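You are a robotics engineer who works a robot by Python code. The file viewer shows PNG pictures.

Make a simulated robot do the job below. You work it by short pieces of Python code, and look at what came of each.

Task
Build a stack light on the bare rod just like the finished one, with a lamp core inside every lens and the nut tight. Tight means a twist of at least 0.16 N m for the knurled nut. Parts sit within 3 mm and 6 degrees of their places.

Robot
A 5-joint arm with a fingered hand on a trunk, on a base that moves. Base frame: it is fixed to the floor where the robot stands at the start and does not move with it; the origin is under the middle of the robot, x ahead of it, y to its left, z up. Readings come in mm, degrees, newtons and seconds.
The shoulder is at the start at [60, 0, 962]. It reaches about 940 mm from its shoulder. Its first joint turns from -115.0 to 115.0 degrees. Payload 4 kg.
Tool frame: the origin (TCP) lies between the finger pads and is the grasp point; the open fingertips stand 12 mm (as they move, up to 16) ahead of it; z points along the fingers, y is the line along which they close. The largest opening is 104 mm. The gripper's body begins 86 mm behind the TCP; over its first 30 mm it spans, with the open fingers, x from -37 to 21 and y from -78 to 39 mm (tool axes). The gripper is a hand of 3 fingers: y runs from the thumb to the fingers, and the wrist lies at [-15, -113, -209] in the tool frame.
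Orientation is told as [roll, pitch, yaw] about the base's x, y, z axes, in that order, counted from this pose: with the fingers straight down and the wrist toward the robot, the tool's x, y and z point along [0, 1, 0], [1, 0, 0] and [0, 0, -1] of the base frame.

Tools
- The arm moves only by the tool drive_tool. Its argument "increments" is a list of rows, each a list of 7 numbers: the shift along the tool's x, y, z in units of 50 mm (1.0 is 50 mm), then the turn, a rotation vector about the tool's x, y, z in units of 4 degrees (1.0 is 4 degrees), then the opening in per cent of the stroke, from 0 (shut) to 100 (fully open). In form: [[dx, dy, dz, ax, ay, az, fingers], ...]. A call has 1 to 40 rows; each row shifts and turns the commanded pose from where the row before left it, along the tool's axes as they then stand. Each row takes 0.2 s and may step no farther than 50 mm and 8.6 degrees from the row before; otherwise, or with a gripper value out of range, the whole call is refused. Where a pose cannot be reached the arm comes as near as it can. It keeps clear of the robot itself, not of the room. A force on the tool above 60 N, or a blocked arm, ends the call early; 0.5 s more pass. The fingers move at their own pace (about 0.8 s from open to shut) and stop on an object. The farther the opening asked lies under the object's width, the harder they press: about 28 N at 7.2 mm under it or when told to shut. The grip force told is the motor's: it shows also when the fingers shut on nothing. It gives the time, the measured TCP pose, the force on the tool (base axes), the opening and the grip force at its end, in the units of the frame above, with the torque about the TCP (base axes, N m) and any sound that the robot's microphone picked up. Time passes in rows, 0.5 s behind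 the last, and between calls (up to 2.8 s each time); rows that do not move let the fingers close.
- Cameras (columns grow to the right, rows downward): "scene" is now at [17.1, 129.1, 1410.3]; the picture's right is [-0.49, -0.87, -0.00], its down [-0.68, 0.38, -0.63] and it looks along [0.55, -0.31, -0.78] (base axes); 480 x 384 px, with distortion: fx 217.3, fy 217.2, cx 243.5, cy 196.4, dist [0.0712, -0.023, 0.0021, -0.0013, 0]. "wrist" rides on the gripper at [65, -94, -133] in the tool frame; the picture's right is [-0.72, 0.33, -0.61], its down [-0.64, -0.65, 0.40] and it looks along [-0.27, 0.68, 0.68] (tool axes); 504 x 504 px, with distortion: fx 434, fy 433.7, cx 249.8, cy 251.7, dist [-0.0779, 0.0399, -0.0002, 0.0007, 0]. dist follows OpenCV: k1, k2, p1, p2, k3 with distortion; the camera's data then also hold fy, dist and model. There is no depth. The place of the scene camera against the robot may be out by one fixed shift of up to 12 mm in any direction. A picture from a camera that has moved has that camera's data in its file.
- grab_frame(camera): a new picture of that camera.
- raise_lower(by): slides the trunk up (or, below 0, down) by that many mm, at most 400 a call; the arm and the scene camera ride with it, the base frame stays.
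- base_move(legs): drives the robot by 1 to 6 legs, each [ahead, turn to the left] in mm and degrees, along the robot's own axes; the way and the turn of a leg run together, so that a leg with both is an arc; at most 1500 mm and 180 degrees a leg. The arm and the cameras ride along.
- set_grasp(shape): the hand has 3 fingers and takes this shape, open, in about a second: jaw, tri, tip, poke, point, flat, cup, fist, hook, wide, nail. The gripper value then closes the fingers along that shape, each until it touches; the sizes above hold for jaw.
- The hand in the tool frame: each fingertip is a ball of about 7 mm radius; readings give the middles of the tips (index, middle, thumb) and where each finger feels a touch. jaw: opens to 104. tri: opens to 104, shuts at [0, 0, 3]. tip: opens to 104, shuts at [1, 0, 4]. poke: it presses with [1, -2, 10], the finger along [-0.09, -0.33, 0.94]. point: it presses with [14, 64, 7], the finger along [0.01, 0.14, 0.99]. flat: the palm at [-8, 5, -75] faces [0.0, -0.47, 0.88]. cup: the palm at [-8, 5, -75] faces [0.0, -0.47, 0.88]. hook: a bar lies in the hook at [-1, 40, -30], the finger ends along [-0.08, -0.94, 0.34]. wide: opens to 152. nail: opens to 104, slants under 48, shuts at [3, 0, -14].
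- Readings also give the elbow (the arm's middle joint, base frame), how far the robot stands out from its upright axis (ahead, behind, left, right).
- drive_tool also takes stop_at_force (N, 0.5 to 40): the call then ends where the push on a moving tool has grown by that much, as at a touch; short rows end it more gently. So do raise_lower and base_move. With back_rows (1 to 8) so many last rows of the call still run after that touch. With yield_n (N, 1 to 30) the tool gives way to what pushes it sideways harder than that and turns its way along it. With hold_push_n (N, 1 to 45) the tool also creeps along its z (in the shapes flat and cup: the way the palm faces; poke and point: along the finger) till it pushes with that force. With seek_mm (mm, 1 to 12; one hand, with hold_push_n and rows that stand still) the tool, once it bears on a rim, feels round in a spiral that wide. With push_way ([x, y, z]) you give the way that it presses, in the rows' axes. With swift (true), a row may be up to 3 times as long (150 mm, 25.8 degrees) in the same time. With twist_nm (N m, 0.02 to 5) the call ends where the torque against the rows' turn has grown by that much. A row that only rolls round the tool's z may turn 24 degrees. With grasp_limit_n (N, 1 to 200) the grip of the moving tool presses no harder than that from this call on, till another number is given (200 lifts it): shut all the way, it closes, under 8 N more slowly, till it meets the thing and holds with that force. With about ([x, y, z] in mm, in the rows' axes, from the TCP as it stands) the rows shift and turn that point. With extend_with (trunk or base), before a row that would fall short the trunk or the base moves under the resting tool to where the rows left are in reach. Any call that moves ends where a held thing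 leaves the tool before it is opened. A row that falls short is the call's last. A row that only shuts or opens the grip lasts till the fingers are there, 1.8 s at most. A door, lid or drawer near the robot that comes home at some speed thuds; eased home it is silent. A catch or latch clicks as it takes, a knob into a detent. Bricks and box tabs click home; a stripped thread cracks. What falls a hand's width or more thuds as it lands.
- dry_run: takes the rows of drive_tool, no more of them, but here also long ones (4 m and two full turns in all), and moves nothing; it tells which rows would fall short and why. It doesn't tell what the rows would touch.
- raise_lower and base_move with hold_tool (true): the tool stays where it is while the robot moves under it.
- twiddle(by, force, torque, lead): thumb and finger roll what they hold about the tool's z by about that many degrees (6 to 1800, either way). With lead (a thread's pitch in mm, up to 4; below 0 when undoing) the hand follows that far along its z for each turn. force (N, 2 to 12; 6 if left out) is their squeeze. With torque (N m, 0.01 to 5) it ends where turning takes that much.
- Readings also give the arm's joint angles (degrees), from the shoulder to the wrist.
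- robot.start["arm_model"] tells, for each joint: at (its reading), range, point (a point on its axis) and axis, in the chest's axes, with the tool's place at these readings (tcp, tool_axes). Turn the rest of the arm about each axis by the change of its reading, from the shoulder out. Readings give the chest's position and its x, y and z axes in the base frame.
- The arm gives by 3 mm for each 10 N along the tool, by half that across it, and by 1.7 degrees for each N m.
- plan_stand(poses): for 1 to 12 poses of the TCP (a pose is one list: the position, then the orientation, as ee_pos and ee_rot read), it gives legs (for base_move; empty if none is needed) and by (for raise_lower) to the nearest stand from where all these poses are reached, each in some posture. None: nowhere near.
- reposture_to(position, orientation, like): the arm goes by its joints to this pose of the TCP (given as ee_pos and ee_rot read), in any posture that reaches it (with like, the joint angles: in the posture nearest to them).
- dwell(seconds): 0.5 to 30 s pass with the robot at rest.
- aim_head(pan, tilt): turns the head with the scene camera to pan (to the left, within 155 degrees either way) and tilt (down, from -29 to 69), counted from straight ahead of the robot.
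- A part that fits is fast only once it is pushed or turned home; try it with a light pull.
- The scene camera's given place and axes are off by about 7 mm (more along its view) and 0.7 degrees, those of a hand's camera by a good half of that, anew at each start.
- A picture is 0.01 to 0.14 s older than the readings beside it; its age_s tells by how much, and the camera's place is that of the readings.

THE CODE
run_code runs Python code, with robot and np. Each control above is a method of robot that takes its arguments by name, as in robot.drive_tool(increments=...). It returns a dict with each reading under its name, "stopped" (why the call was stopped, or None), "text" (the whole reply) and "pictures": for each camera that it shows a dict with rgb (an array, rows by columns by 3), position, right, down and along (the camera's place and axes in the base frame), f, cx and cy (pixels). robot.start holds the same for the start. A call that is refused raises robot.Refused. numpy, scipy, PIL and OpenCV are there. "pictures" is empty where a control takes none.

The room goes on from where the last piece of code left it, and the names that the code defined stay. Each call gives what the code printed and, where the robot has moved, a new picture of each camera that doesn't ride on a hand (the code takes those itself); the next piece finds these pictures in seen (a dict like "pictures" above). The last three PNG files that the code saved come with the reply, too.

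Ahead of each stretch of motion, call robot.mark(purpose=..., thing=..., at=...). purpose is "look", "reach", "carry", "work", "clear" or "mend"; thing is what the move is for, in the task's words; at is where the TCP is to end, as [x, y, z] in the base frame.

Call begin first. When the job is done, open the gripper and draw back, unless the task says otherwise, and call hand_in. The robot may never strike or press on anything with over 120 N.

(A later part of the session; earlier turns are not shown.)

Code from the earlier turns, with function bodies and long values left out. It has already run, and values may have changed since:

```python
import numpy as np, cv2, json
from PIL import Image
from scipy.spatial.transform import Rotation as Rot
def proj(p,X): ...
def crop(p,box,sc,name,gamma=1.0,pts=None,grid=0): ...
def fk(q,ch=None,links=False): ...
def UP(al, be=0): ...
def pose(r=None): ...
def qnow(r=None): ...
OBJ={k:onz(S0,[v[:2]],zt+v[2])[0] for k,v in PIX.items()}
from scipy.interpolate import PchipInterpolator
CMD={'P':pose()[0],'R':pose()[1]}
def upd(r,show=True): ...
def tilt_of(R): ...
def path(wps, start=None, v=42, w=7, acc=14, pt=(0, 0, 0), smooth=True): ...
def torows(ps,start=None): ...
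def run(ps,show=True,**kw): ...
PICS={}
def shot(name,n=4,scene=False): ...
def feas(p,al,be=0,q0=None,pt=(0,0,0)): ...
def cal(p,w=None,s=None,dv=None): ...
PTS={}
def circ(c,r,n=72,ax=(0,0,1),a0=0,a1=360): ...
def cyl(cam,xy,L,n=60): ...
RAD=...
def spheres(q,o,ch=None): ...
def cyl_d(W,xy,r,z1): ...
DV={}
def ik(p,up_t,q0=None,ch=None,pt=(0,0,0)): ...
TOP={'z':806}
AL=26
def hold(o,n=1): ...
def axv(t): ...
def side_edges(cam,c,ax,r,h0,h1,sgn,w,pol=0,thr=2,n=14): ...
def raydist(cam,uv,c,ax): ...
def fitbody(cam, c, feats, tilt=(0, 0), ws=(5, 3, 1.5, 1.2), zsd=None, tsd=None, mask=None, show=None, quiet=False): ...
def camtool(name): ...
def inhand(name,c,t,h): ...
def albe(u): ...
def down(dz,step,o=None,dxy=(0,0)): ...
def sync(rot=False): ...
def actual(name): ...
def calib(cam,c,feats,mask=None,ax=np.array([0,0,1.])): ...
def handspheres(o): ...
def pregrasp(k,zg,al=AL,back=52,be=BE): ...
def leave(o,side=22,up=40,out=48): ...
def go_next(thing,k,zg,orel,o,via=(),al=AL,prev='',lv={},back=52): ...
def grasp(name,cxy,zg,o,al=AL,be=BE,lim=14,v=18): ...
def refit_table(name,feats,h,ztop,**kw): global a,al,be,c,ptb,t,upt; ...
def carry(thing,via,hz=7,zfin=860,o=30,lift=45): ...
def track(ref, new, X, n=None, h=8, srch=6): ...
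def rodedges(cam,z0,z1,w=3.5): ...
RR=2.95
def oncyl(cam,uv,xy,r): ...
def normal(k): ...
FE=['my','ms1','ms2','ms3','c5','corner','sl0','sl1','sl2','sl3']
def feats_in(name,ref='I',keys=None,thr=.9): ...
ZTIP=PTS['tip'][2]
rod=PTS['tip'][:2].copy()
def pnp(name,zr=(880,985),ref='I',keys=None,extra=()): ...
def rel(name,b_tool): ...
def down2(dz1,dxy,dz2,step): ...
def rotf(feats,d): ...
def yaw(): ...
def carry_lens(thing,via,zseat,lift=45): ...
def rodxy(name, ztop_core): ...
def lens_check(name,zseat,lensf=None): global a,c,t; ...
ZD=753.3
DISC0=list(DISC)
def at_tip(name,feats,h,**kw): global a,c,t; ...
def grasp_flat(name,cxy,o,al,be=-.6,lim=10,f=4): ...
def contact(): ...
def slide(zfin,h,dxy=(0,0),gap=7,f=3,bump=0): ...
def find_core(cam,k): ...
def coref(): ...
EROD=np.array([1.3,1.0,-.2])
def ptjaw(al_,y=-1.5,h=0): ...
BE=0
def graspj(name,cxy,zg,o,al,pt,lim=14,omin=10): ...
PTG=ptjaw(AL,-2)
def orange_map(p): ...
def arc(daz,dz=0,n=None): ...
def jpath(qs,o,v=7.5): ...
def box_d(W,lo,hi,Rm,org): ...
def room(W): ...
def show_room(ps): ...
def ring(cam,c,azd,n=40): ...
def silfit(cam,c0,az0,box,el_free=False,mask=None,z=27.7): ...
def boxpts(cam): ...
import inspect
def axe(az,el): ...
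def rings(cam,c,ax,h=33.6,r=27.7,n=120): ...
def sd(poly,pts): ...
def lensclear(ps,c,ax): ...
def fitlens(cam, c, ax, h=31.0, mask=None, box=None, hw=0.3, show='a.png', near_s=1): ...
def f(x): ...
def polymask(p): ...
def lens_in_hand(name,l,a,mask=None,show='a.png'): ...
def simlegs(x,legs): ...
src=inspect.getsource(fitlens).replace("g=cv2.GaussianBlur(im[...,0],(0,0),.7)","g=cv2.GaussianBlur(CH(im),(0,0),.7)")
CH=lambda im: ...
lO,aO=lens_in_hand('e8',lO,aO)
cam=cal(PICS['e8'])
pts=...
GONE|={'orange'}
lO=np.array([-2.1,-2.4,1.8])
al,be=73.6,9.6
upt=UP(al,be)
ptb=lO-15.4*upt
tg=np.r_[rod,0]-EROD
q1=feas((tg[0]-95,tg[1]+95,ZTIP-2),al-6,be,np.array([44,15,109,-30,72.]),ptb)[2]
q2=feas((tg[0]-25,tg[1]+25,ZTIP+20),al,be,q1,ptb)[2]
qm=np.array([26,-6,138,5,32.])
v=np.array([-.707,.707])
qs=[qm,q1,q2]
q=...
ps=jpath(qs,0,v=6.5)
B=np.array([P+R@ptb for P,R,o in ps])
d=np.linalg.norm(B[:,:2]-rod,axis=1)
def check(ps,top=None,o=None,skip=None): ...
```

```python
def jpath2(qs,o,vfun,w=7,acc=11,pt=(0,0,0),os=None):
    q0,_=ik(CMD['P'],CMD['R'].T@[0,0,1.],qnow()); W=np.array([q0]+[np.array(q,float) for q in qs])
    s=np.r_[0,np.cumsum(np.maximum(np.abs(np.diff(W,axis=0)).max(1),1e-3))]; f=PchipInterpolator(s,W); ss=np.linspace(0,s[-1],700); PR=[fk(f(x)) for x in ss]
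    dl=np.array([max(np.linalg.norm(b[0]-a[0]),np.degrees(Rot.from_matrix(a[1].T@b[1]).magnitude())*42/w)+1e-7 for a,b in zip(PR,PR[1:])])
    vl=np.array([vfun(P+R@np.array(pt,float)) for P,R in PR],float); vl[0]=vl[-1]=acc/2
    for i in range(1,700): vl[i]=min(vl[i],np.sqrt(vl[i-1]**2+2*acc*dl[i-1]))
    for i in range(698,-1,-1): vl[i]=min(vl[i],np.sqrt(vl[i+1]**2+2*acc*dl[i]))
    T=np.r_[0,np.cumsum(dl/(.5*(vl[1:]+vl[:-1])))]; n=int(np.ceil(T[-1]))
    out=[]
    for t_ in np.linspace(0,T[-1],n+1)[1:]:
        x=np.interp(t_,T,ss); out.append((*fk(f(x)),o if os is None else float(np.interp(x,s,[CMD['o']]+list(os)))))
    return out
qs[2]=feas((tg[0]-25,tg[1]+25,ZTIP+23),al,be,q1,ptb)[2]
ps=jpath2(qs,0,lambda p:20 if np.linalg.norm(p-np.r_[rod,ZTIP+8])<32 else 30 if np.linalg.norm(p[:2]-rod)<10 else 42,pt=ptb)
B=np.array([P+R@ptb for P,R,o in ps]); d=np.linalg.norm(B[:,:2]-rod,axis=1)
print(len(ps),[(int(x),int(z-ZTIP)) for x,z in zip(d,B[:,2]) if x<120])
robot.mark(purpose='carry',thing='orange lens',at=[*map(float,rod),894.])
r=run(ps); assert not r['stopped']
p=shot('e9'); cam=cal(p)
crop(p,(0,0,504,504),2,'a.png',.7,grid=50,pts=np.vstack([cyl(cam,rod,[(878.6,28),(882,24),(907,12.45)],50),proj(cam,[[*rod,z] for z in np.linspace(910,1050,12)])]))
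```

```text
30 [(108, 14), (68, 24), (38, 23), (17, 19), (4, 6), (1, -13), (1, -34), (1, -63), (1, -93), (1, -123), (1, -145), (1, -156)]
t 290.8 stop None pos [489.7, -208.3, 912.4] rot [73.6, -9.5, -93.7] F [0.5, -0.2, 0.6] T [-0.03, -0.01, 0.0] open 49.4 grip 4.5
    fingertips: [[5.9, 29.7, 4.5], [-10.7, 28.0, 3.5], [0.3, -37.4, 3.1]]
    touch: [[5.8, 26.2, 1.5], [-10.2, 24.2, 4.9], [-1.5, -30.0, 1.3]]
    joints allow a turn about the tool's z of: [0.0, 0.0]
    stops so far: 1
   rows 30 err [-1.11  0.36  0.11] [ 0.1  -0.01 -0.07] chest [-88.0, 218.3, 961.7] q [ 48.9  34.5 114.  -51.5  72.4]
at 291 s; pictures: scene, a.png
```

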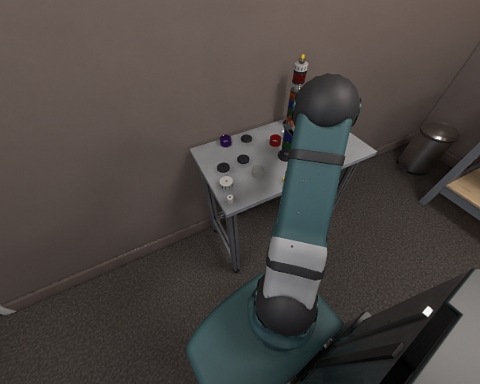

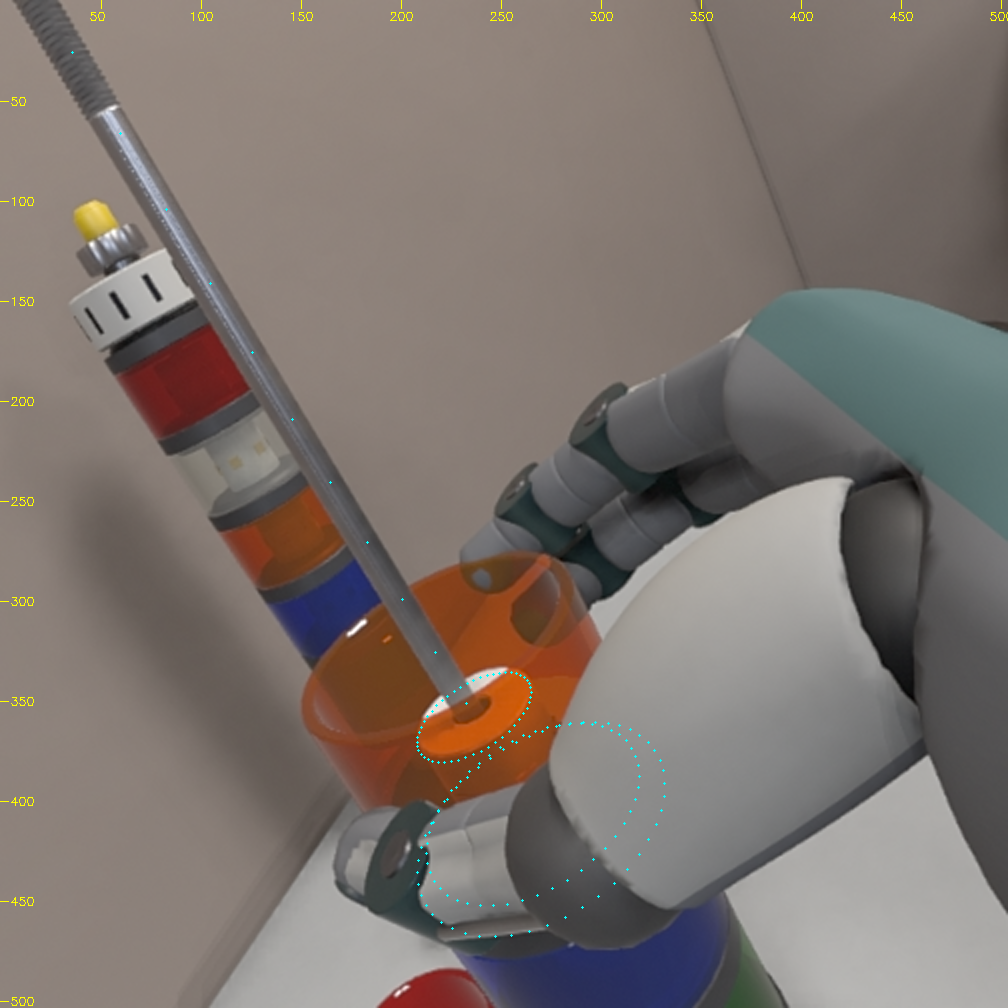

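```python
P,R=camtool('e9'); cam=cal(PICS['e9'])
M9=polymask([(150,440),(168,408),(195,398),(215,398),(255,386),(268,375),(280,335),(298,312),(504,305),(504,504),(150,504)])|polymask([(195,270),(225,300),(200,315),(170,285)])|polymask([(228,265),(258,265),(258,296),(228,296)])
def ang_of(cam,c):
    v=cam['position']-c; return np.degrees(np.arctan2(v[1],v[0]))
ct=P+R@(lO+15.4*upt)
c,t=fitbody(cam,ct,[('c',0,27.7,0,360,0),('s',27.7,-14,-3,1,0),('s',27.7,-22,-3,-1,0)],mask=M9,ws=(3,2,1.5,1.2),show='a.png')
a=inhand('e9',c,t,30.8); print(a,albe(a[1]))
cc,tc=fitbody(cam,np.r_[rod,908.5],[('c',0,12.45,0,360,0),('s',3.0,25,95,1,0),('s',3.0,25,95,-1,0)],ws=(4,3,2,1.5,1.2),tsd=.5,show='b.png',mask=polymask([(222,325),(232,320),(243,343),(228,350)]))
```

```text
fit c [ 491.44 -205.4   927.16] tilt [ 0.09 -0.61] sd [0.11 0.13 0.08 0.08 0.08] n [49, 13, 7] res 0.152
(array([-15.67,  -5.82,   4.98]), array([ 0.94,  0.18, -0.28])) (np.float64(73.61055968866413), np.float64(10.15464636968481))
fit c [ 493.62 -206.69  907.46] tilt [-0.34  1.16] sd [0.28 0.3  0.23 0.12 0.13] n [73, 1, 10] res 0.102
at 291 s; pictures: a.png, b.png
```

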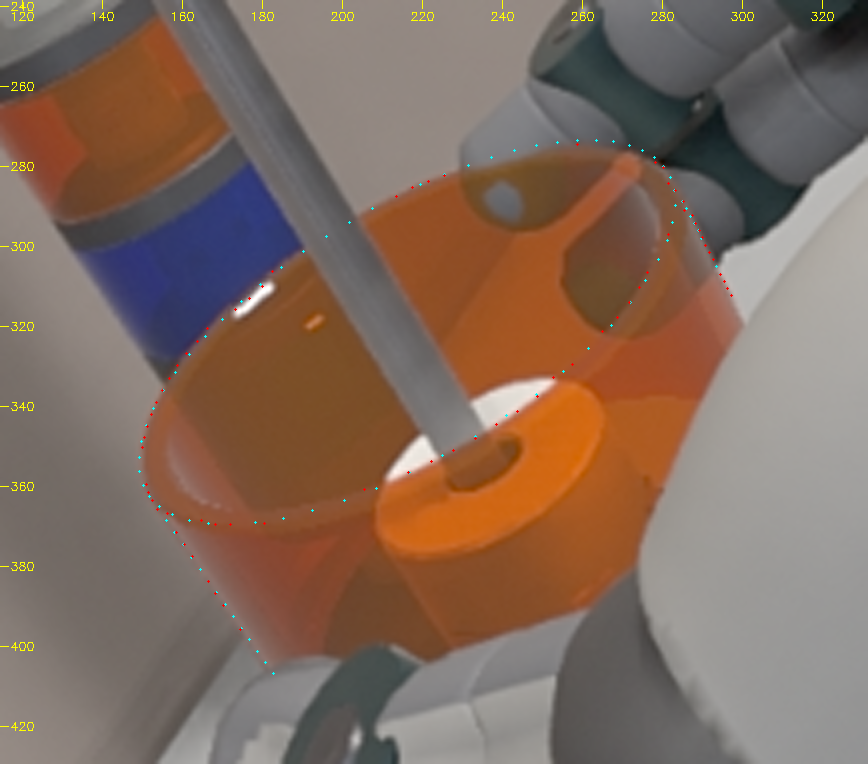

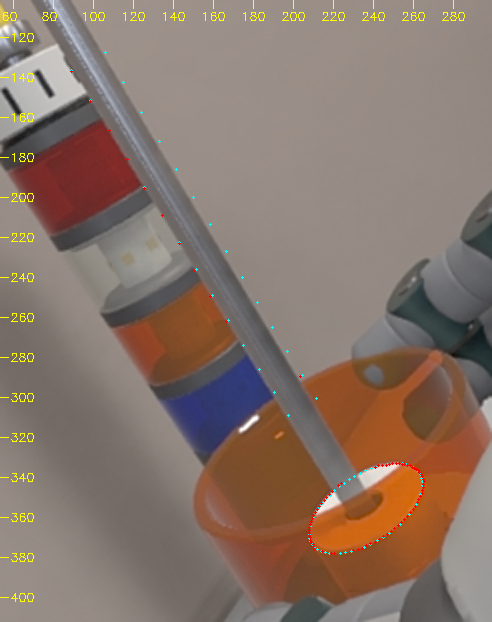

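```python
print(RR)
im=cam['rgb']; camc=dict(cam); ch_=(im[...,0]-im[...,2])/(im.sum(2)+30)*400; camc['rgb']=np.repeat(ch_[...,None],3,2)
a_cam=ang_of(cam,ct); print(a_cam)
M9b=polymask([(150,440),(168,408),(195,398),(215,398),(255,386),(268,375),(280,335),(298,312),(504,305),(504,504),(150,504)])|polymask([(195,280),(212,300),(196,312),(180,290)])|polymask([(228,270),(252,265),(252,290),(228,290)])|polymask([(168,312),(180,304),(186,312),(174,322)])
c,t=fitbody(camc,c,[('c',0,27.7,a_cam+95,a_cam+265,-1),('s',27.7,-14,-3,1,-1),('s',27.7,-22,-3,-1,-1)],mask=M9b,ws=(3,2,1.5,1.2),tsd=1,show=None)
a=inhand('e9',c,t,30.8); print(a,albe(a[1]),'bottom',c-30.8*axv(t))
pts=np.vstack([proj(cam,circ(c,r_,60,axv(t))) for r_ in(27.7,24.9)])
Image.fromarray(np.hstack([crop(cam,(140,260,310,420),5,None,.8,grid=20,pts=pts),crop(cam,(140,260,310,420),5,None,.8,grid=20)])).save('a.png')
cc,tc=fitbody(cam,np.r_[rod,907.5],[('c',0,12.45,0,360,0),('s',RR,25,95,1,0),('s',RR,25,95,-1,0),('s',27.7,-58,-38,1,0),('s',27.7,-58,-38,-1,0)],ws=(4,3,2,1.5,1.2),tsd=.3,show='b.png',mask=polymask([(222,325),(232,320),(243,343),(228,350)])|polymask([(150,440),(168,408),(195,398),(215,398),(255,386),(268,375),(280,335),(298,312),(504,305),(504,400),(360,445),(290,478),(220,474),(160,455)]))
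```

```text
2.95
132.41661541951567
fit c [ 491.1  -205.31  926.46] tilt [-1.74 -0.11] sd [0.12 0.13 0.06 0.13 0.11] n [41, 7, 12] res 0.076
(array([-16.16,  -5.8 ,   5.82]), array([ 0.94,  0.17, -0.31])) (np.float64(71.72030871191879), np.float64(9.769015714420387)) bottom [ 492.04 -205.25  895.67]
fit c [ 493.78 -206.91  907.29] tilt [-0.24  1.21] sd [0.2  0.2  0.17 0.11 0.1 ] n [71, 3, 10, 0, 8] res 0.093
at 291 s; pictures: a.png, b.png
```

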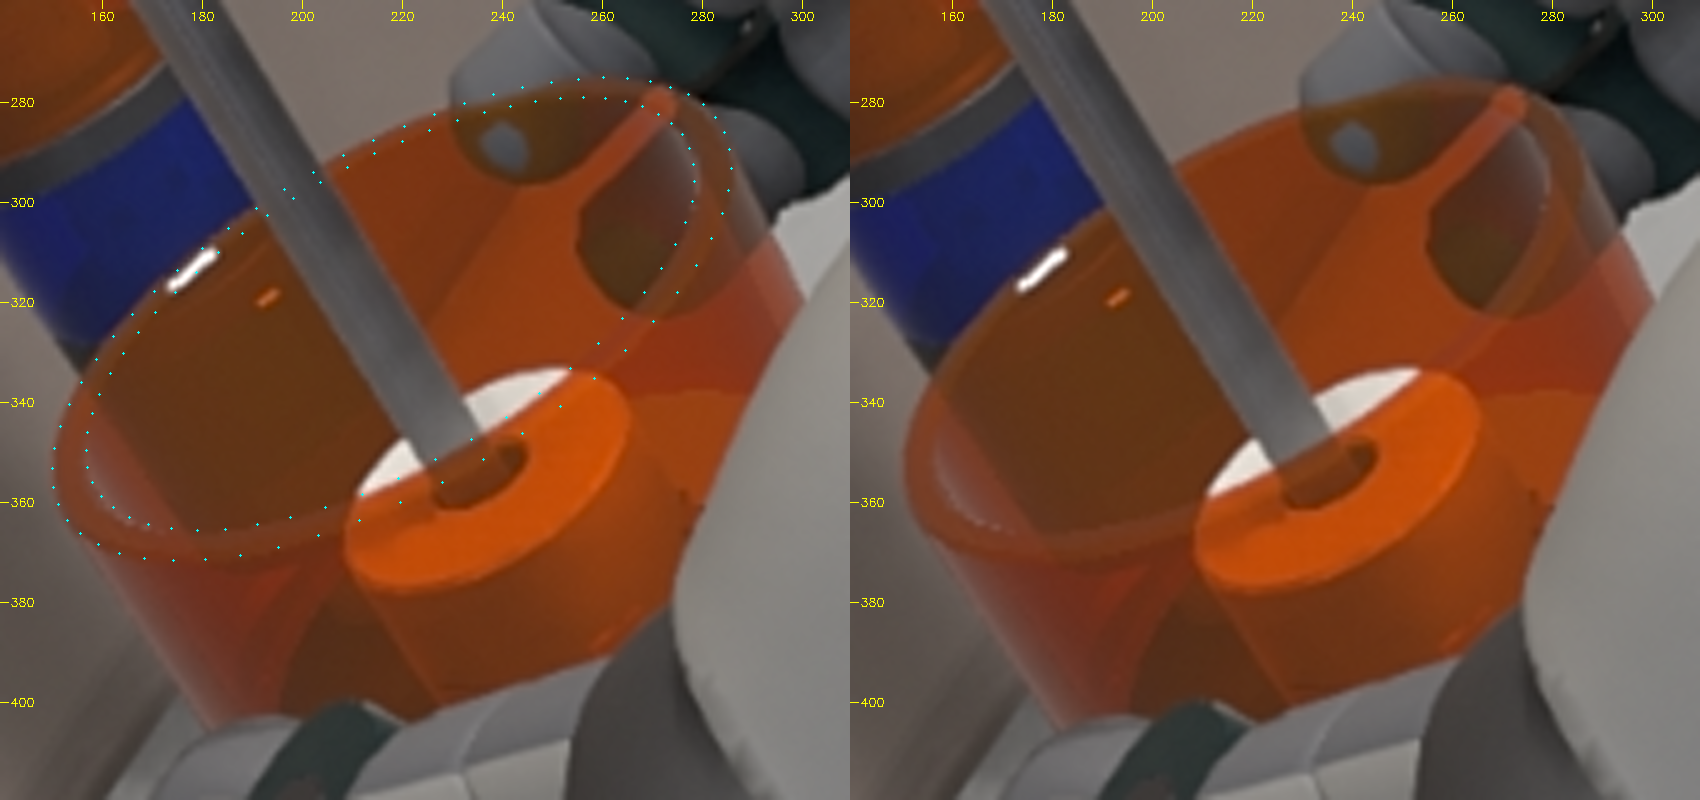

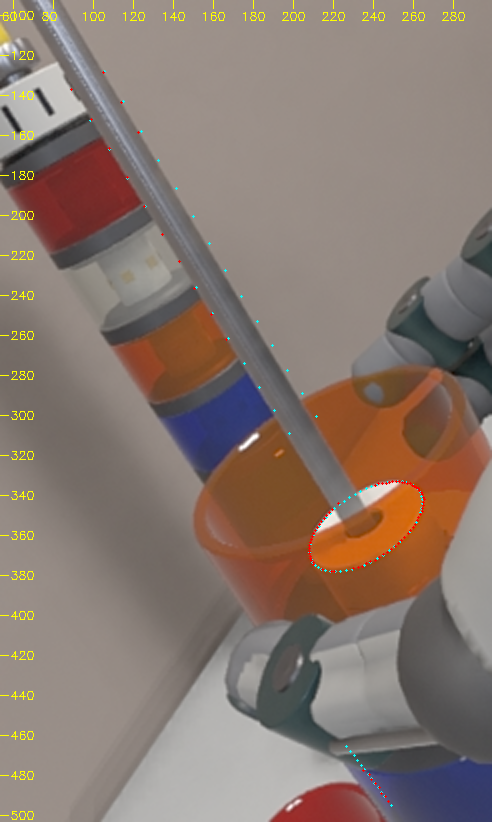

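```python
ptb=np.array([-16.0,-5.8,5.5]); al,be=72.4,9.9; upt=UP(al,be)
s0=CMD['P']+CMD['R']@ptb; print(s0, camtool('e9')[0]+R@ptb)
x,y=s0[:2]+[2.0,-.8]
r=run(path([(x,y,s0[2]-9,al,be,0,8)],pt=ptb,acc=8),show=False); assert not r['stopped']
r=run(down(14,2),stop_at_force=2.5); sync(); print(pose()[0],'bottom by readings',pose()[0]+pose()[1]@ptb)
p=shot('f1'); cam=cal(p); P,R=camtool('f1')
crop(p,(100,220,400,504),3,'a.png',.7,grid=20,pts=np.vstack([cyl(cam,rod,[(878.6,28),(907,12.45)],50),proj(cam,circ(P+R@(ptb+30.8*upt),27.7,50,R@upt))]))
```

```text
[ 491.75 -205.81  894.66] [ 491.78 -205.19  895.92]
t 293.0 stop stopped in row 5: the force on the tool changed by as much as was asked; the commanded pose now lies on the row's line, as far along as the tool got pos [491.6, -210.1, 897.9] rot [72.5, -10.0, -93.3] F [-0.7, 0.6, 1.3] T [0.01, -0.03, -0.02] open 49.2 grip 5.3
    fingertips: [[5.9, 29.7, 4.5], [-10.7, 28.0, 3.5], [1.2, -35.5, 3.0]]
    touch: [[6.3, 26.5, 2.2], [-10.2, 24.3, 4.7], [-1.3, -32.0, 2.6]]
    joints allow a turn about the tool's z of: [0.0, 0.0]
    stops so far: 1
    stopped in row 5: the force on the tool changed by as much as was asked; the commanded pose now lies on the row's line, as far along as the tool got
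   rows 7 err [-1.59 -0.71  8.59] [-0.11 -0.09 -0.09] chest [-88.0, 218.3, 961.7] q [ 48.8  36.3 113.3 -52.   71.3]
[ 491.6 -210.1  897.9] bottom by readings [ 492.19 -207.35  880.24]
at 293 s; pictures: scene, a.png
```

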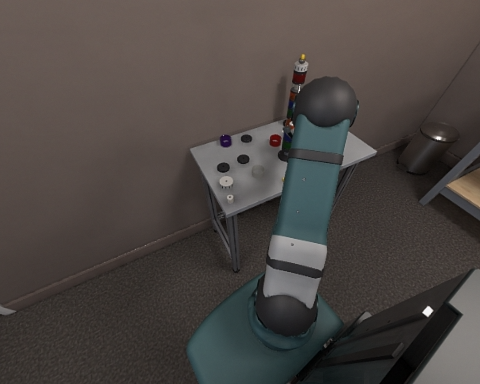

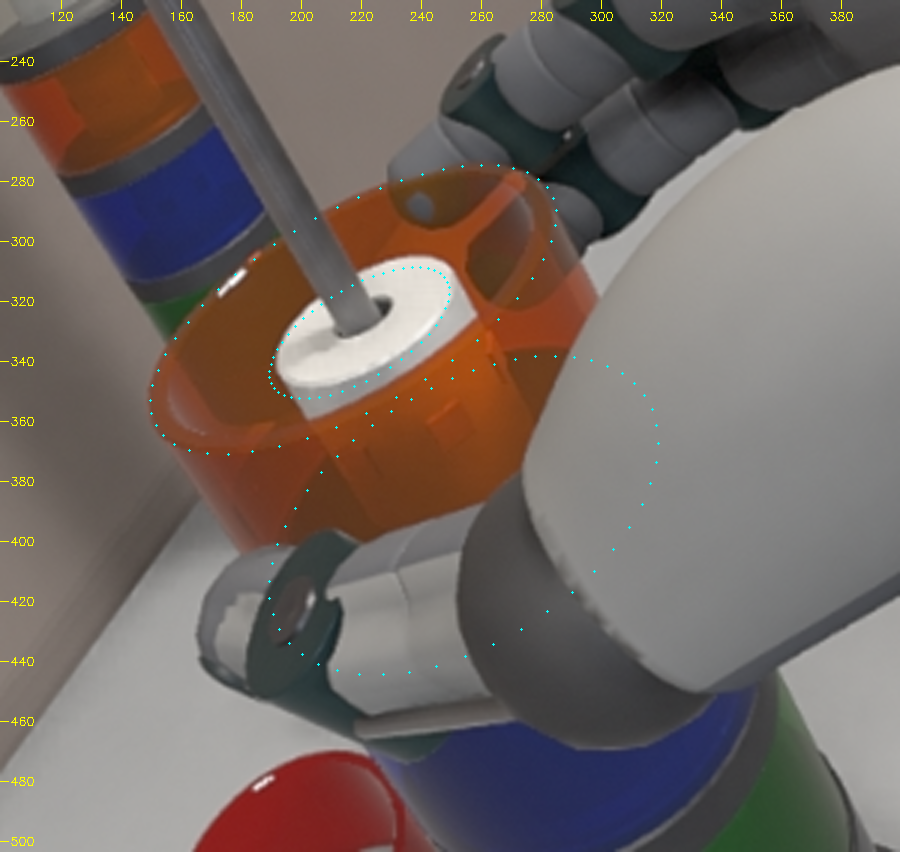

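```python
def colcam(cam,fn):
    d=dict(cam); d['rgb']=np.repeat(fn(cam['rgb'])[...,None],3,2); return d
camc=colcam(cam,lambda im:(im[...,0]-im[...,2])/(im.sum(2)+30)*400)
c,t=fitbody(camc,P+R@(ptb+30.8*upt),[('c',0,27.7,a_cam+95,a_cam+265,-1),('c',0,24.9,a_cam-25,a_cam+25,1),('s',27.7,-14,-3,1,-1),('s',27.7,-22,-3,-1,-1)],mask=M9b,ws=(3,2,1.5,1.2),tsd=1,show='a.png')
print(inhand('f1',c,t,30.8),'bottom',c-30.8*axv(t))
cc,tc=fitbody(cam,np.r_[rod+[0,-1.5],907.5],[('c',0,12.45,a_cam+80,a_cam+280,-1),('c',0,12.45,a_cam-50,a_cam+50,-1),('c',0,3.8,a_cam-70,a_cam+70,1)],ws=(4,3,2,1.5,1.2),tsd=.1,show='b.png',mask=polymask([(198,310),(214,300),(226,318),(210,328)]))
# blue and green lens sides
for z0,z1 in((845,865),):
    for sg in(1,-1):
        e=side_edges(cam,np.r_[rod,0],np.array([0,0,1.]),27.7,z0,z1,sg,6,0,4); 
        if len(e): print(sg,len(e),np.abs(raydist(cam,e,np.r_[rod,0],np.array([0,0,1.]))).round(1))
```

```text
fit c [ 492.68 -206.68  912.02] tilt [0.11 0.03] sd [0.1  0.11 0.07 0.07 0.05] n [54, 31, 9, 6] res 0.064
(array([-15.51,  -6.28,   4.82]), array([ 0.94,  0.17, -0.29])) bottom [ 492.62 -206.7   881.22]
fit c [ 492.79 -207.08  907.67] tilt [-0.26  0.33] sd [0.22 0.25 0.16 0.08 0.08] n [51, 31, 16] res 0.096
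-1 14 [27.7 27.7 27.7 28.6 28.6 27.5 27.6 28.3 29.2 28.4 29.2 29.8 25.8 26.2]
at 293 s; pictures: a.png, b.png
```

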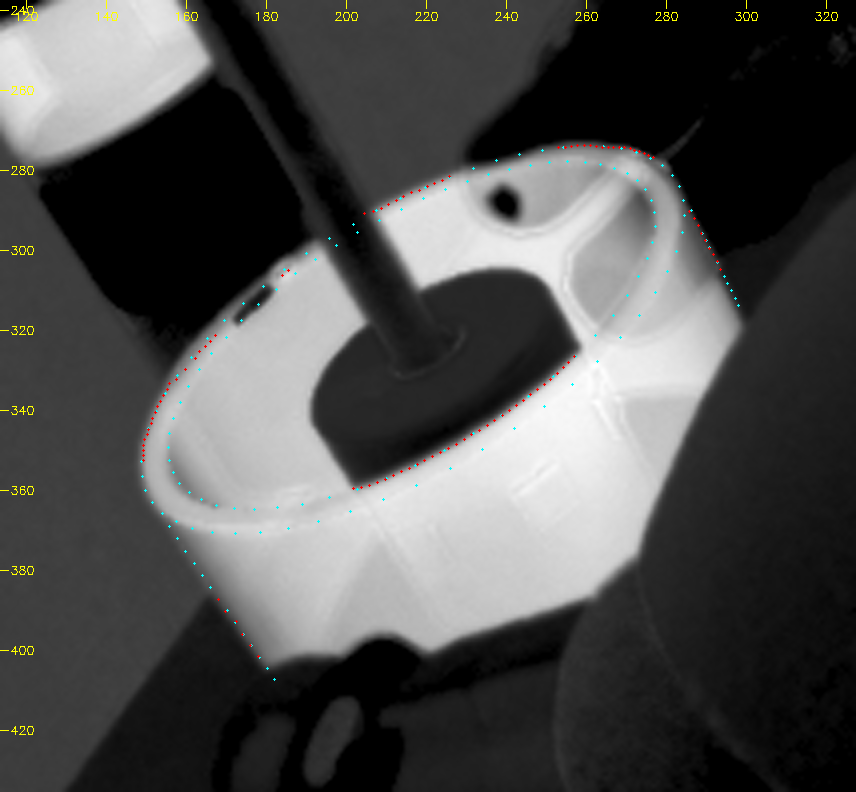

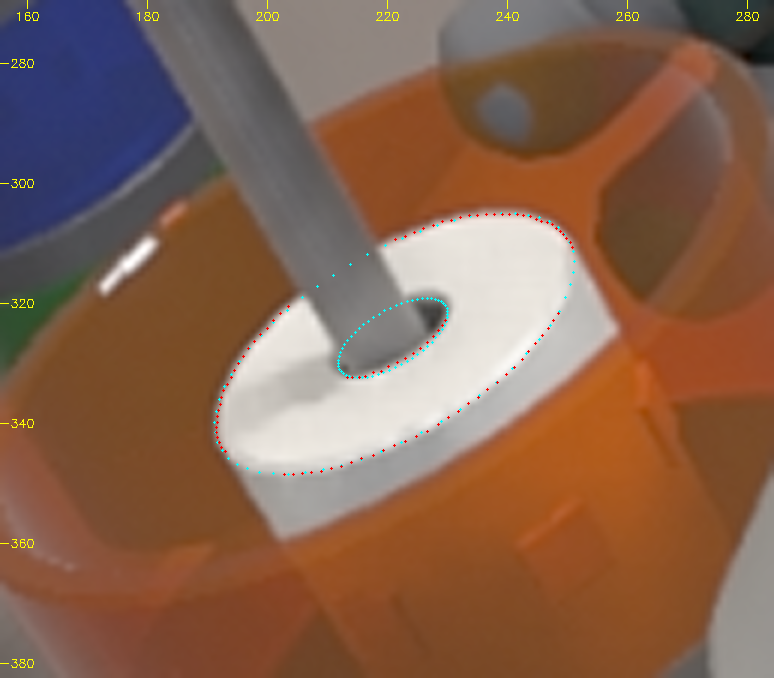

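```python
TOP['z']=913; print(AL,BE,PTG)
def fq(p,al,be,q0=None,pt=(0,0,0)): return feas(p,al,be,qnow() if q0 is None else q0,pt)[2]
s0=CMD['P'].copy(); zh=xh=CMD['R'][:,2]*[1,1,0]; zh=zh/np.linalg.norm(zh); print(zh)
pg=pregrasp('d4',753,24,50)
qs=[fq(s0-25*zh+[0,0,4],72,10),fq(s0-52*zh+[0,14,12],68,9),fq((452,-135,915),54,6),fq((560,-92,865),34,2),fq(pg,24,BE)]
rel_=hold(74,1); CMD['o']=74
ps=jpath2(qs,74,lambda p:24 if np.linalg.norm(p[:2]-rod)<60 else 42,os=[74,74,76,78,80])
CMD['o']=0
check(ps,skip='d4'); print(len(ps),pg)
```

```text
26 0 [-1.43 -2.    2.  ]
[ 0.99 -0.11 -0.  ]
clear rod [4, 15, 21, 24, 17, 10, 8, 9, 3, 23, 35, 52, 64, 66, 67] model 147.0 wall 55.0 {}
15 [ 674.57 -119.36  801.12]
at 293 s; pictures: none, as the robot has not moved
```

```python
qs=[fq(s0-25*zh+[0,0,4],72,10),fq(s0-56*zh+[0,12,12],68,9),fq((440,-128,918),54,6),fq((555,-78,868),34,2),fq(pg,24,BE)]
CMD['o']=74
ps=jpath2(qs,74,lambda p:24 if np.linalg.norm(p[:2]-rod)<60 else 42,os=[74,74,76,78,80])
CMD['o']=0
check(ps,skip='d4')
robot.mark(purpose='clear',thing='orange lens',at=[float(v) for v in s0-56*zh])
r=run(hold(74,1),show=False); assert not r['stopped']; print(r['opening'])
p=shot('f2',2)
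robot.mark(purpose='reach',thing='black disc (third)',at=[*map(float,OBJ['d4'][:2]),753.])
r=run(ps); assert not r['stopped']
r=robot.set_grasp(shape='tip'); upd(r); CMD['o']=100
p=shot('f3',scene=True); cam=cal(p)
a=crop(p,(0,0,504,504),2,None,.6,grid=50,pts=proj(cam,circ(np.r_[OBJ['d4'][:2],750],28,50)))
b=crop(PICS['f2'],(0,0,504,504),2,None,.7,grid=50)
Image.fromarray(np.hstack([b,a])).save('a.png'); print(DISC0)
```

```text
clear rod [5, 15, 24, 29, 26, 21, 22, 19, 19, 39, 44, 56, 65, 66, 67] model 147.0 wall 55.0 {}
80.0
t 297.4 stop None pos [673.9, -118.6, 800.2] rot [23.8, 0.3, -56.8] F [0.4, 0.3, 0.4] T [0.0, -0.01, 0.03] open 84.9 grip 0.2
    fingertips: [[6.3, 49.5, 4.0], [-10.5, 47.9, 3.8], [-0.2, -49.2, 3.6]]
    joints allow a turn about the tool's z of: [0.0, 0.0]
    stops so far: 1
   rows 15 err [-0.67  0.76 -0.92] [0.14 0.33 0.06] chest [-88.0, 218.2, 961.7] q [34.3 56.4 61.4 19.3 36.4]
t 298.3 stop None pos [674.2, -118.7, 800.0] rot [23.9, 0.1, -56.8] F [0.2, 0.5, -0.6] T [0.0, 0.01, -0.01] open 93.3 grip 0.1
    fingertips: [[-0.9, 54.0, 3.8], [-9.0, -2.9, -43.6], [0.0, -59.2, 0.9]]
    stops so far: 1
[('c', 0, 3.75, 0, 360, 1), ('c', np.float64(-3.600766783065128), np.float64(28.01289322266691), -130, 40, 1), ('c', np.float64(-0.16943288034593437), np.float64(22.576417378496696), -60, 90, -1)]
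at 299 s; pictures: scene
```

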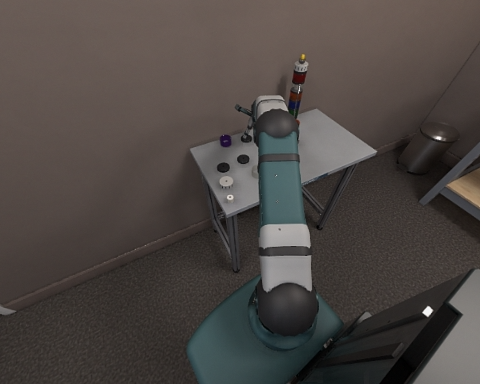

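```python
crop(PICS['f2'],(100,200,404,504),3,'a.png',.7,grid=50)
crop(p,(0,0,504,504),2,'c.png',.6,grid=50,pts=proj(cam,circ(np.r_[OBJ['d4'][:2],750],28,50)))
c,t=fitbody(cam,np.r_[OBJ['d4'][:2],ZD],rotf(DISC0,yaw()+63),ws=(9,5,3,1.5,1.2),zsd=.3,tsd=.3,show='b.png')
print(camtool('f3')[0]-CMD['P'],actual('f3')-CMD['P'])
```

```text
fit c [ 690.51 -107.    753.49] tilt [ 0.06 -0.08] sd [0.06 0.05 0.15 0.11 0.11] n [33, 90, 70] res 0.046
[-0.72  1.27  0.45] [-0.55  0.96 -0.34]
at 299 s; pictures: a.png, c.png, b.png
```

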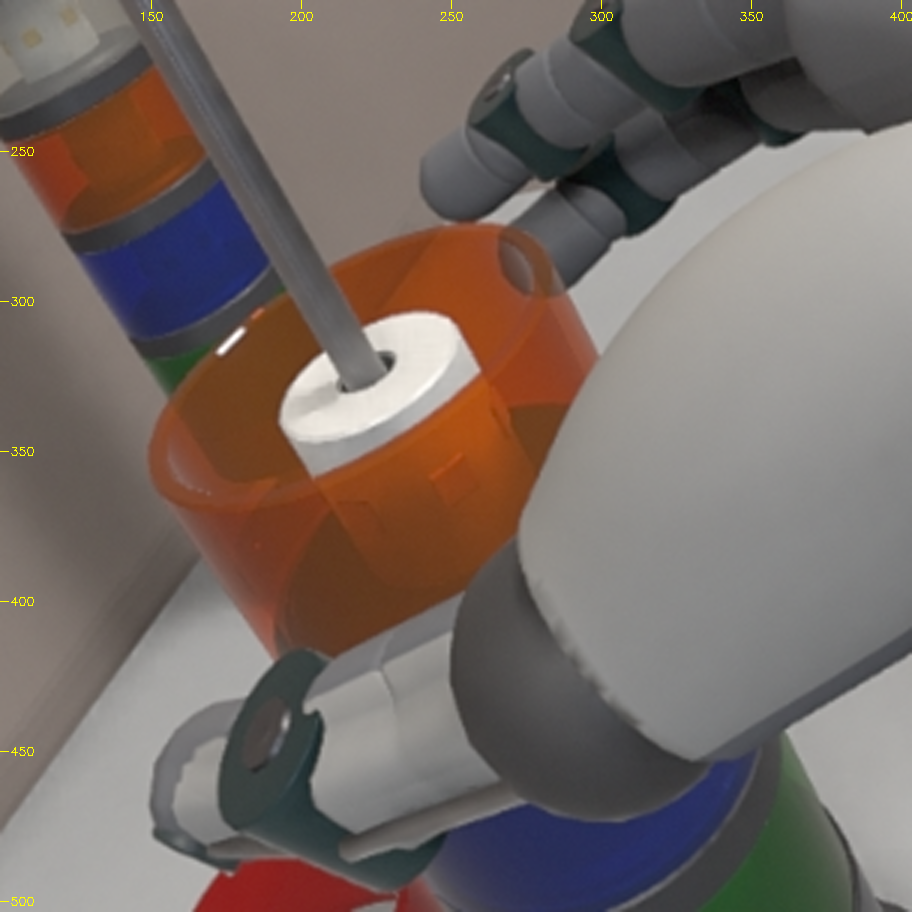

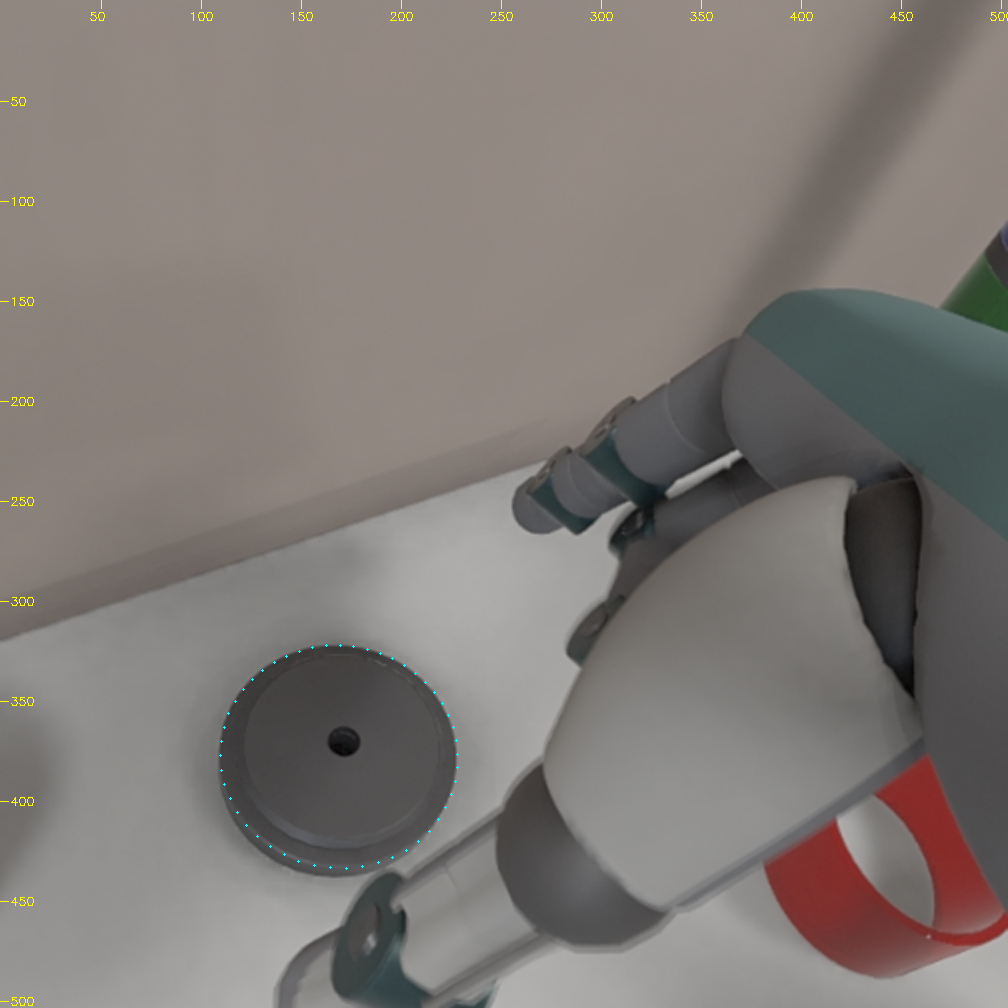

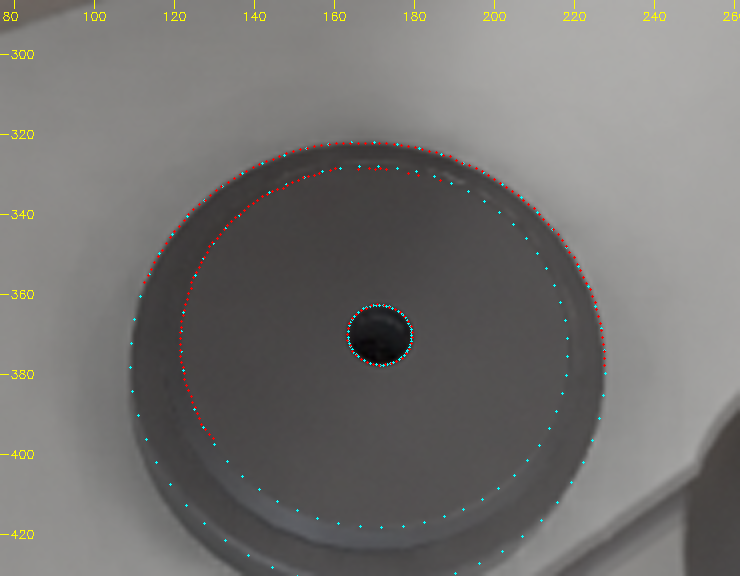

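```python
cd=c.copy()
for k,p_ in PICS.items():
    r_=p_.get('r')
    if r_ and r_['shape']=='tip' and r_['finger_force']>5: print(k,r_['t'],r_['ee_pos'],r_['opening'],r_['finger_force'],np.round(tilt_of(p_['pose'][1]),1))
def pinch_off(name,feats,c0,**kw):
    cam=cal(PICS[name]); P,R=camtool(name); c,t=fitbody(cam,c0,feats,ws=(7,5,3,1.5,1.2),quiet=True,**kw)
    l=R.T@(c-P); a=R.T@axv(t); ft=np.array(PICS[name]['r']['fingertips']); xh=np.cross(a,[0,1.,0]); xh/=np.linalg.norm(xh); xh*=np.sign(xh[0]+1e-9)
    print(name,'centre xh',round(l@xh,1),'y',round(l[1],1),'| tips xh',(ft[[0,2]]@xh).round(1),'h',((ft[[0,2]]-l)@a).round(1),'albe',np.round(albe(a),1),'c',c)
    return c,t
for k,p_ in PICS.items():
    r_=p_.get('r')
    if r_ and r_['shape']=='tip' and r_['finger_force']>5 and r_['ee_pos'][2]<756 and r_['opening']>40:
        P,R=camtool(k); yw=np.degrees(np.arctan2(R[1,1],R[0,1])); c0=P+R@PTG; c0[2]=ZD
        pinch_off(k,rotf(DISC0,yw+63),c0,zsd=.3,tsd=1)
```

```text
W 76.0 [689.7, -201.6, 753.6] 49.7 14.4 [26.   1.2]
X 77.2 [688.3, -194.5, 800.1] 47.6 14.0 [26.2  1. ]
Y 80.3 [491.4, -205.4, 1070.5] 47.6 14.4 [25.8  1.1]
Z 82.0 [491.8, -205.9, 1047.1] 47.6 13.9 [25.8  1.1]
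a1 86.5 [492.2, -205.6, 841.7] 46.8 13.9 [25.8  1.1]
a3 93.2 [389.5, 25.5, 759.9] 19.2 13.8 [26.1  1.1]
a4 96.5 [494.4, -206.2, 1078.9] 18.9 14.4 [25.9  0.5]
a5 98.8 [491.4, -209.1, 1040.9] 18.9 13.9 [25.8  0.6]
a6 102.6 [491.4, -208.2, 862.4] 18.9 14.5 [25.9  0.6]
a8 108.6 [394.1, -176.3, 762.9] 48.7 10.7 [26.1  1. ]
a9 113.4 [489.7, -208.0, 871.5] 48.4 11.0 [26.2  0.7]
b1 115.3 [492.4, -205.6, 861.0] 48.4 11.0 [26.2  0.6]
b3 123.0 [568.0, -112.2, 752.8] 46.7 14.3 [21.9  1. ]
b7 130.6 [580.7, -126.4, 774.6] 47.4 10.4 [20.9 -0.5]
b8 133.5 [491.9, -205.4, 1070.4] 47.4 9.8 [20.3 -0.4]
b9 135.5 [492.0, -207.7, 1043.4] 47.3 10.0 [20.1 -0.5]
c1 139.2 [493.5, -207.1, 881.8] 47.4 9.6 [20.3 -0.2]
c4 149.3 [488.9, -209.3, 1078.6] 0.0 13.3 [25.9  0.4]
W centre xh 0.7 y -0.6 | tips xh [2.  0.8] h [-3.2 -3. ] albe [25.6  1.4] c [ 691.01 -200.61  753.21]
b3 centre xh 2.3 y -0.8 | tips xh [1.6 2.4] h [-2.9 -2.5] albe [21.5  0.8] c [ 570.51 -109.95  753.4 ]
at 299 s; pictures: none, as the robot has not moved
```

```python
PT2=np.array([-.2,-1.2,3.4])
def grasp_disc(name,cxy,o,al,be=-.6,lim=8,f=4,zt=751.6):
    e=camtool(name)[0]-CMD['P']; x,y=cxy[0]-e[0],cxy[1]-e[1]
    r=run(path([(x,y,zt,al,be,o,18)],pt=PT2,acc=9),show=False); assert not r['stopped']
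    r=run(down(8,2),stop_at_force=f); sync()
    assert r['stopped'] and abs(pose()[0][2]-752)<2.5, 'height'
    al_,be_=tilt_of(CMD['R']); P,R,q=feas(CMD['P']+[0,0,.8],al_,be_)
    return r
r=grasp_disc('f3',cd,72,24); print(CMD['P'],pose()[0])
shot('f4',3); P,R=camtool('f4'); c,t=pinch_off('f4',rotf(DISC0,yaw()+63),np.r_[cd[:2],ZD],zsd=.3,tsd=.3,show='a.png')
```

```text
t 304.0 stop stopped in row 4: the force on the tool changed by as much as was asked; the commanded pose now lies on the row's line, as far along as the tool got pos [691.6, -110.5, 751.1] rot [24.0, 0.3, -56.1] F [-0.2, 0.5, 1.7] T [-0.02, -0.02, -0.02] open 77.7 grip 0.0
    fingertips: [[-0.1, 44.1, 3.6], [-8.6, -4.3, -47.1], [-0.4, -45.3, 2.8]]
    touch: [[-5.3, 48.9, 9.5], -, -]
    joints allow a turn about the tool's z of: [0.0, 0.0]
    stops so far: 1
    stopped in row 4: the force on the tool changed by as much as was asked; the commanded pose now lies on the row's line, as far along as the tool got
   rows 4 err [ 0.67 -0.54  4.33] [-0.25 -0.17 -0.08] chest [-88.0, 218.3, 961.7] q [33.1 63.3 56.4 17.5 36.8]
[ 691.21 -110.17  751.86] [ 691.6 -110.5  751.1]
f4 centre xh 0.9 y -1.7 | tips xh [1.4 0.8] h [-4.  -2.7] albe [23.7 -0.4] c [ 690.55 -107.81  753.77]
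at 304 s; pictures: scene, a.png
```

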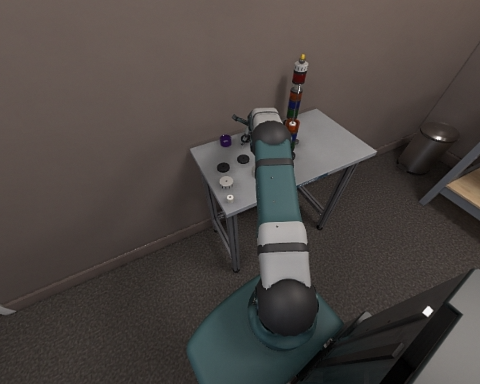

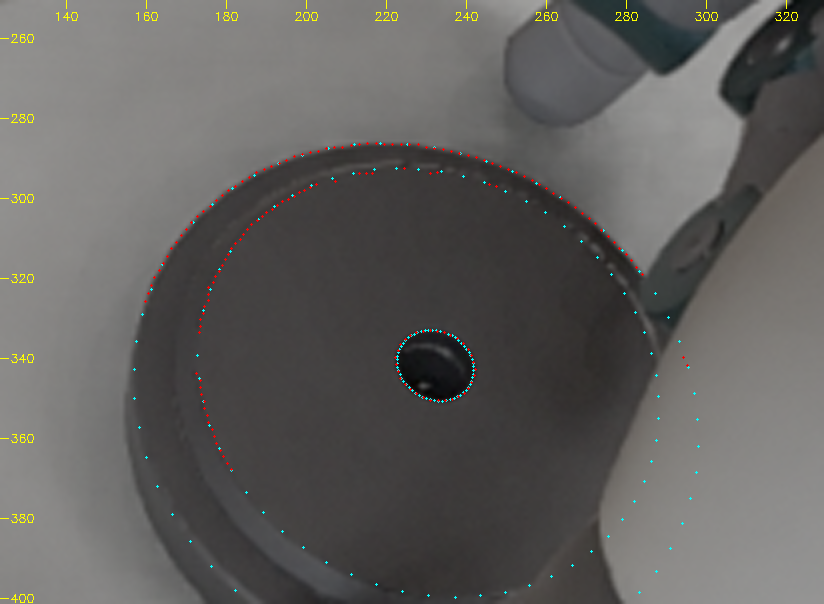

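```python
def close_flat(o,lim=8,dz=.8,be=None,lift=24):
    al_,be_=tilt_of(CMD['R']); P,R,q=feas(CMD['P']-[0,0,dz],al_,be_ if be is None else be,qnow())
    r=run([(P,R,o),(P,R,0)],grasp_limit_n=lim,show=False); assert not r['stopped']; print('open',r['opening'],r['finger_force'],r['force'])
    if r['finger_force']<lim*.75 or r['opening']>58:
        r=run(hold(0),show=False); print('open',r['opening'],r['finger_force'],r['force'])
    assert 40<r['opening']<60
    r=run(down(-lift,8)); assert not r['stopped'] and r['opening']>40
    return r
r=close_flat(72,be=-.2)
shot('f5',3); P,R=camtool('f5'); c,t=pinch_off('f5',rotf(DISC0,yaw()+63),P+R@(PT2+4*UP(24)),tsd=2,show='a.png'); contact()
```

```text
open 63.7 0.1 [-0.2, -0.4, 2.8]
open 52.2 5.3 [0.0, -0.4, 2.1]
t 306.8 stop None pos [692.2, -110.3, 775.6] rot [24.2, 0.2, -56.0] F [-0.4, -0.1, -0.5] T [0.0, 0.02, 0.0] open 48.5 grip 7.9
    fingertips: [[-0.8, 30.0, 4.5], [-9.0, -2.9, -56.0], [-0.2, -33.5, 3.2]]
    touch: [[0.3, 24.9, 3.8], -, [0.3, -28.9, 3.4]]
    joints allow a turn about the tool's z of: [0.0, 0.0]
    stops so far: 1
   rows 3 err [ 0.99 -0.13  0.54] [ 0.11 -0.17 -0.2 ] chest [-87.8, 218.2, 961.7] q [33.1 61.1 56.5 19.4 36.8]
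f5 centre xh 0.8 y -1.3 | tips xh [1.1 1.1] h [-4.9 -3.6] albe [23.5  0.1] c [ 691.95 -108.01  776.87]
finger 0 centre h -4.5 touch h rel 1.1; finger 2 centre h -2.9 touch h rel 0.0;
at 307 s; pictures: scene, a.png
```

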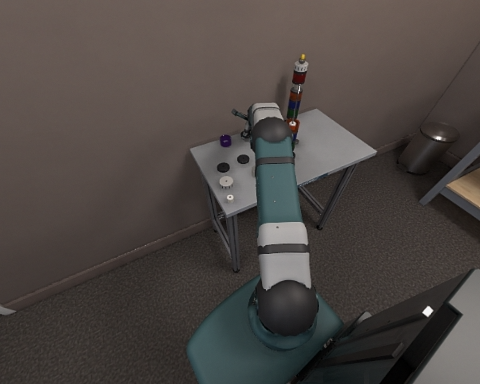

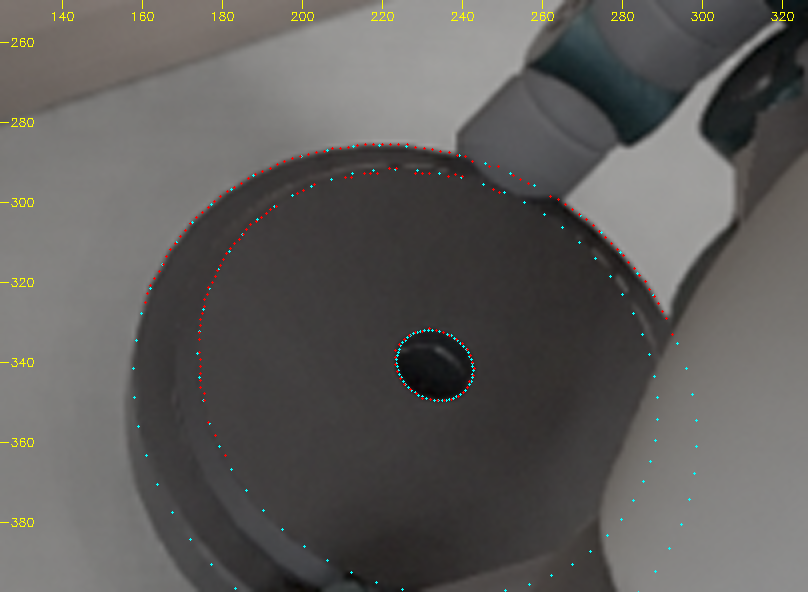

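```python
GONE|={'d4'}
ptb,upt=inhand('f5',c,t,13.7); al,be=albe(upt); print(ptb,al,be)
def carry(thing,via,hz=7,zfin=860,o=30,lift=45):
    s0=CMD['P']+CMD['R']@ptb; tg=np.r_[rod,ZTIP+hz]-EROD
    v=np.array(via[-1][:2])-tg[:2]; v/=np.linalg.norm(v)
    u=np.array(via[0][:2])-s0[:2]; u/=np.linalg.norm(u)
    ps=path([(*(s0[:2]+4*u),s0[2]+lift,al,be,0)]+[(*x,al,be,0) for x in via]+[(*(tg[:2]+9*v),tg[2]+10,al,be,0),(*tg,al,be,0)],pt=ptb,acc=12)
    check(ps,o=o); B=np.array([P+R@ptb for P,R,o in ps]); d=np.linalg.norm(B[:,:2]-rod,axis=1); print([(int(x),int(z-ZTIP)) for x,z in zip(d,B[:,2]) if x<120],len(ps))
    robot.mark(purpose='carry',thing=thing,at=[*map(float,rod),float(zfin)])
    return ps
ps=carry('black disc (third)',[(645,-112,900),(575,-145,1030),(530,-180,1072)],zfin=921.7,o=50,lift=30)
print(list(PTS))
```

```text
[-4.57 -1.3  12.4 ] 23.53309397715027 0.11283037282814035
clear rod [79, 82, 85, 88, 80, 72, 64, 60, 58, 57, 38, 31, 24] model 161.0 wall 48.0 {}
[(118, -40), (91, -9), (61, 16), (27, 20), (5, 16), (1, 7)] 13
['corner', 'ms1', 'ms2', 'ms3', 'c5', 'nut', 'd5', 'd4', 'd3', 'd2', 'c3', 'c4', 'rs1', 'rs2', 'rs3', 'tip', 'my', 'c1', 'cap', 'd1', 'seat', 'sl0', 'sl1', 'sl2', 'sl3']
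at 307 s; pictures: none, as the robot has not moved
```

```python
r=run(ps); assert not r['stopped']
print(FE)
off=at_tip('f6',rotf(DISC0,yaw()+63),13.7,tsd=2)
crop(PICS['f6'],(0,0,504,504),2,'c.png',.6,grid=50,pts=proj(cal(PICS['f6'],dv=DV['f6']),[[*rod,z] for z in np.linspace(TOP['z'],ZTIP,12)]))
```

```text
t 309.8 stop None pos [492.2, -207.1, 1071.1] rot [23.5, 0.1, -70.4] F [-0.3, 0.2, -0.5] T [0.01, 0.0, -0.01] open 48.4 grip 8.2
    fingertips: [[-0.8, 30.0, 4.5], [-9.4, -3.0, -58.5], [-0.2, -33.5, 3.2]]
    touch: [[-0.8, 25.4, 3.7], -, [0.1, -29.7, 2.5]]
    joints allow a turn about the tool's z of: [0.0, 0.0]
    stops so far: 1
   rows 13 err [0.43 1.14 0.19] [0.19 0.1  0.03] chest [-87.9, 218.2, 961.7] q [48.2 24.2 71.7 41.2 35.9]
['my', 'ms1', 'ms2', 'ms3', 'c5', 'corner', 'sl0', 'sl1', 'sl2', 'sl3']
fit c [ 493.26 -204.84 1071.52] tilt [ 0.21 -0.34] sd [0.06 0.1  0.18 0.11 0.12] n [33, 79, 65] res 0.055
pnp 10 [11, 2] dv [-0.21 -0.54 -0.32 -0.08  0.08 -0.06] res 0.35
in hand [-4.38 -1.39 12.31] [23.4  0.3] was [-4.57 -1.3  12.4 ] OFFSET [0.01 0.52 7.03] true-cmd [ 1.24  1.36 -0.33]
at 310 s; pictures: scene, b.png, a.png, c.png
```

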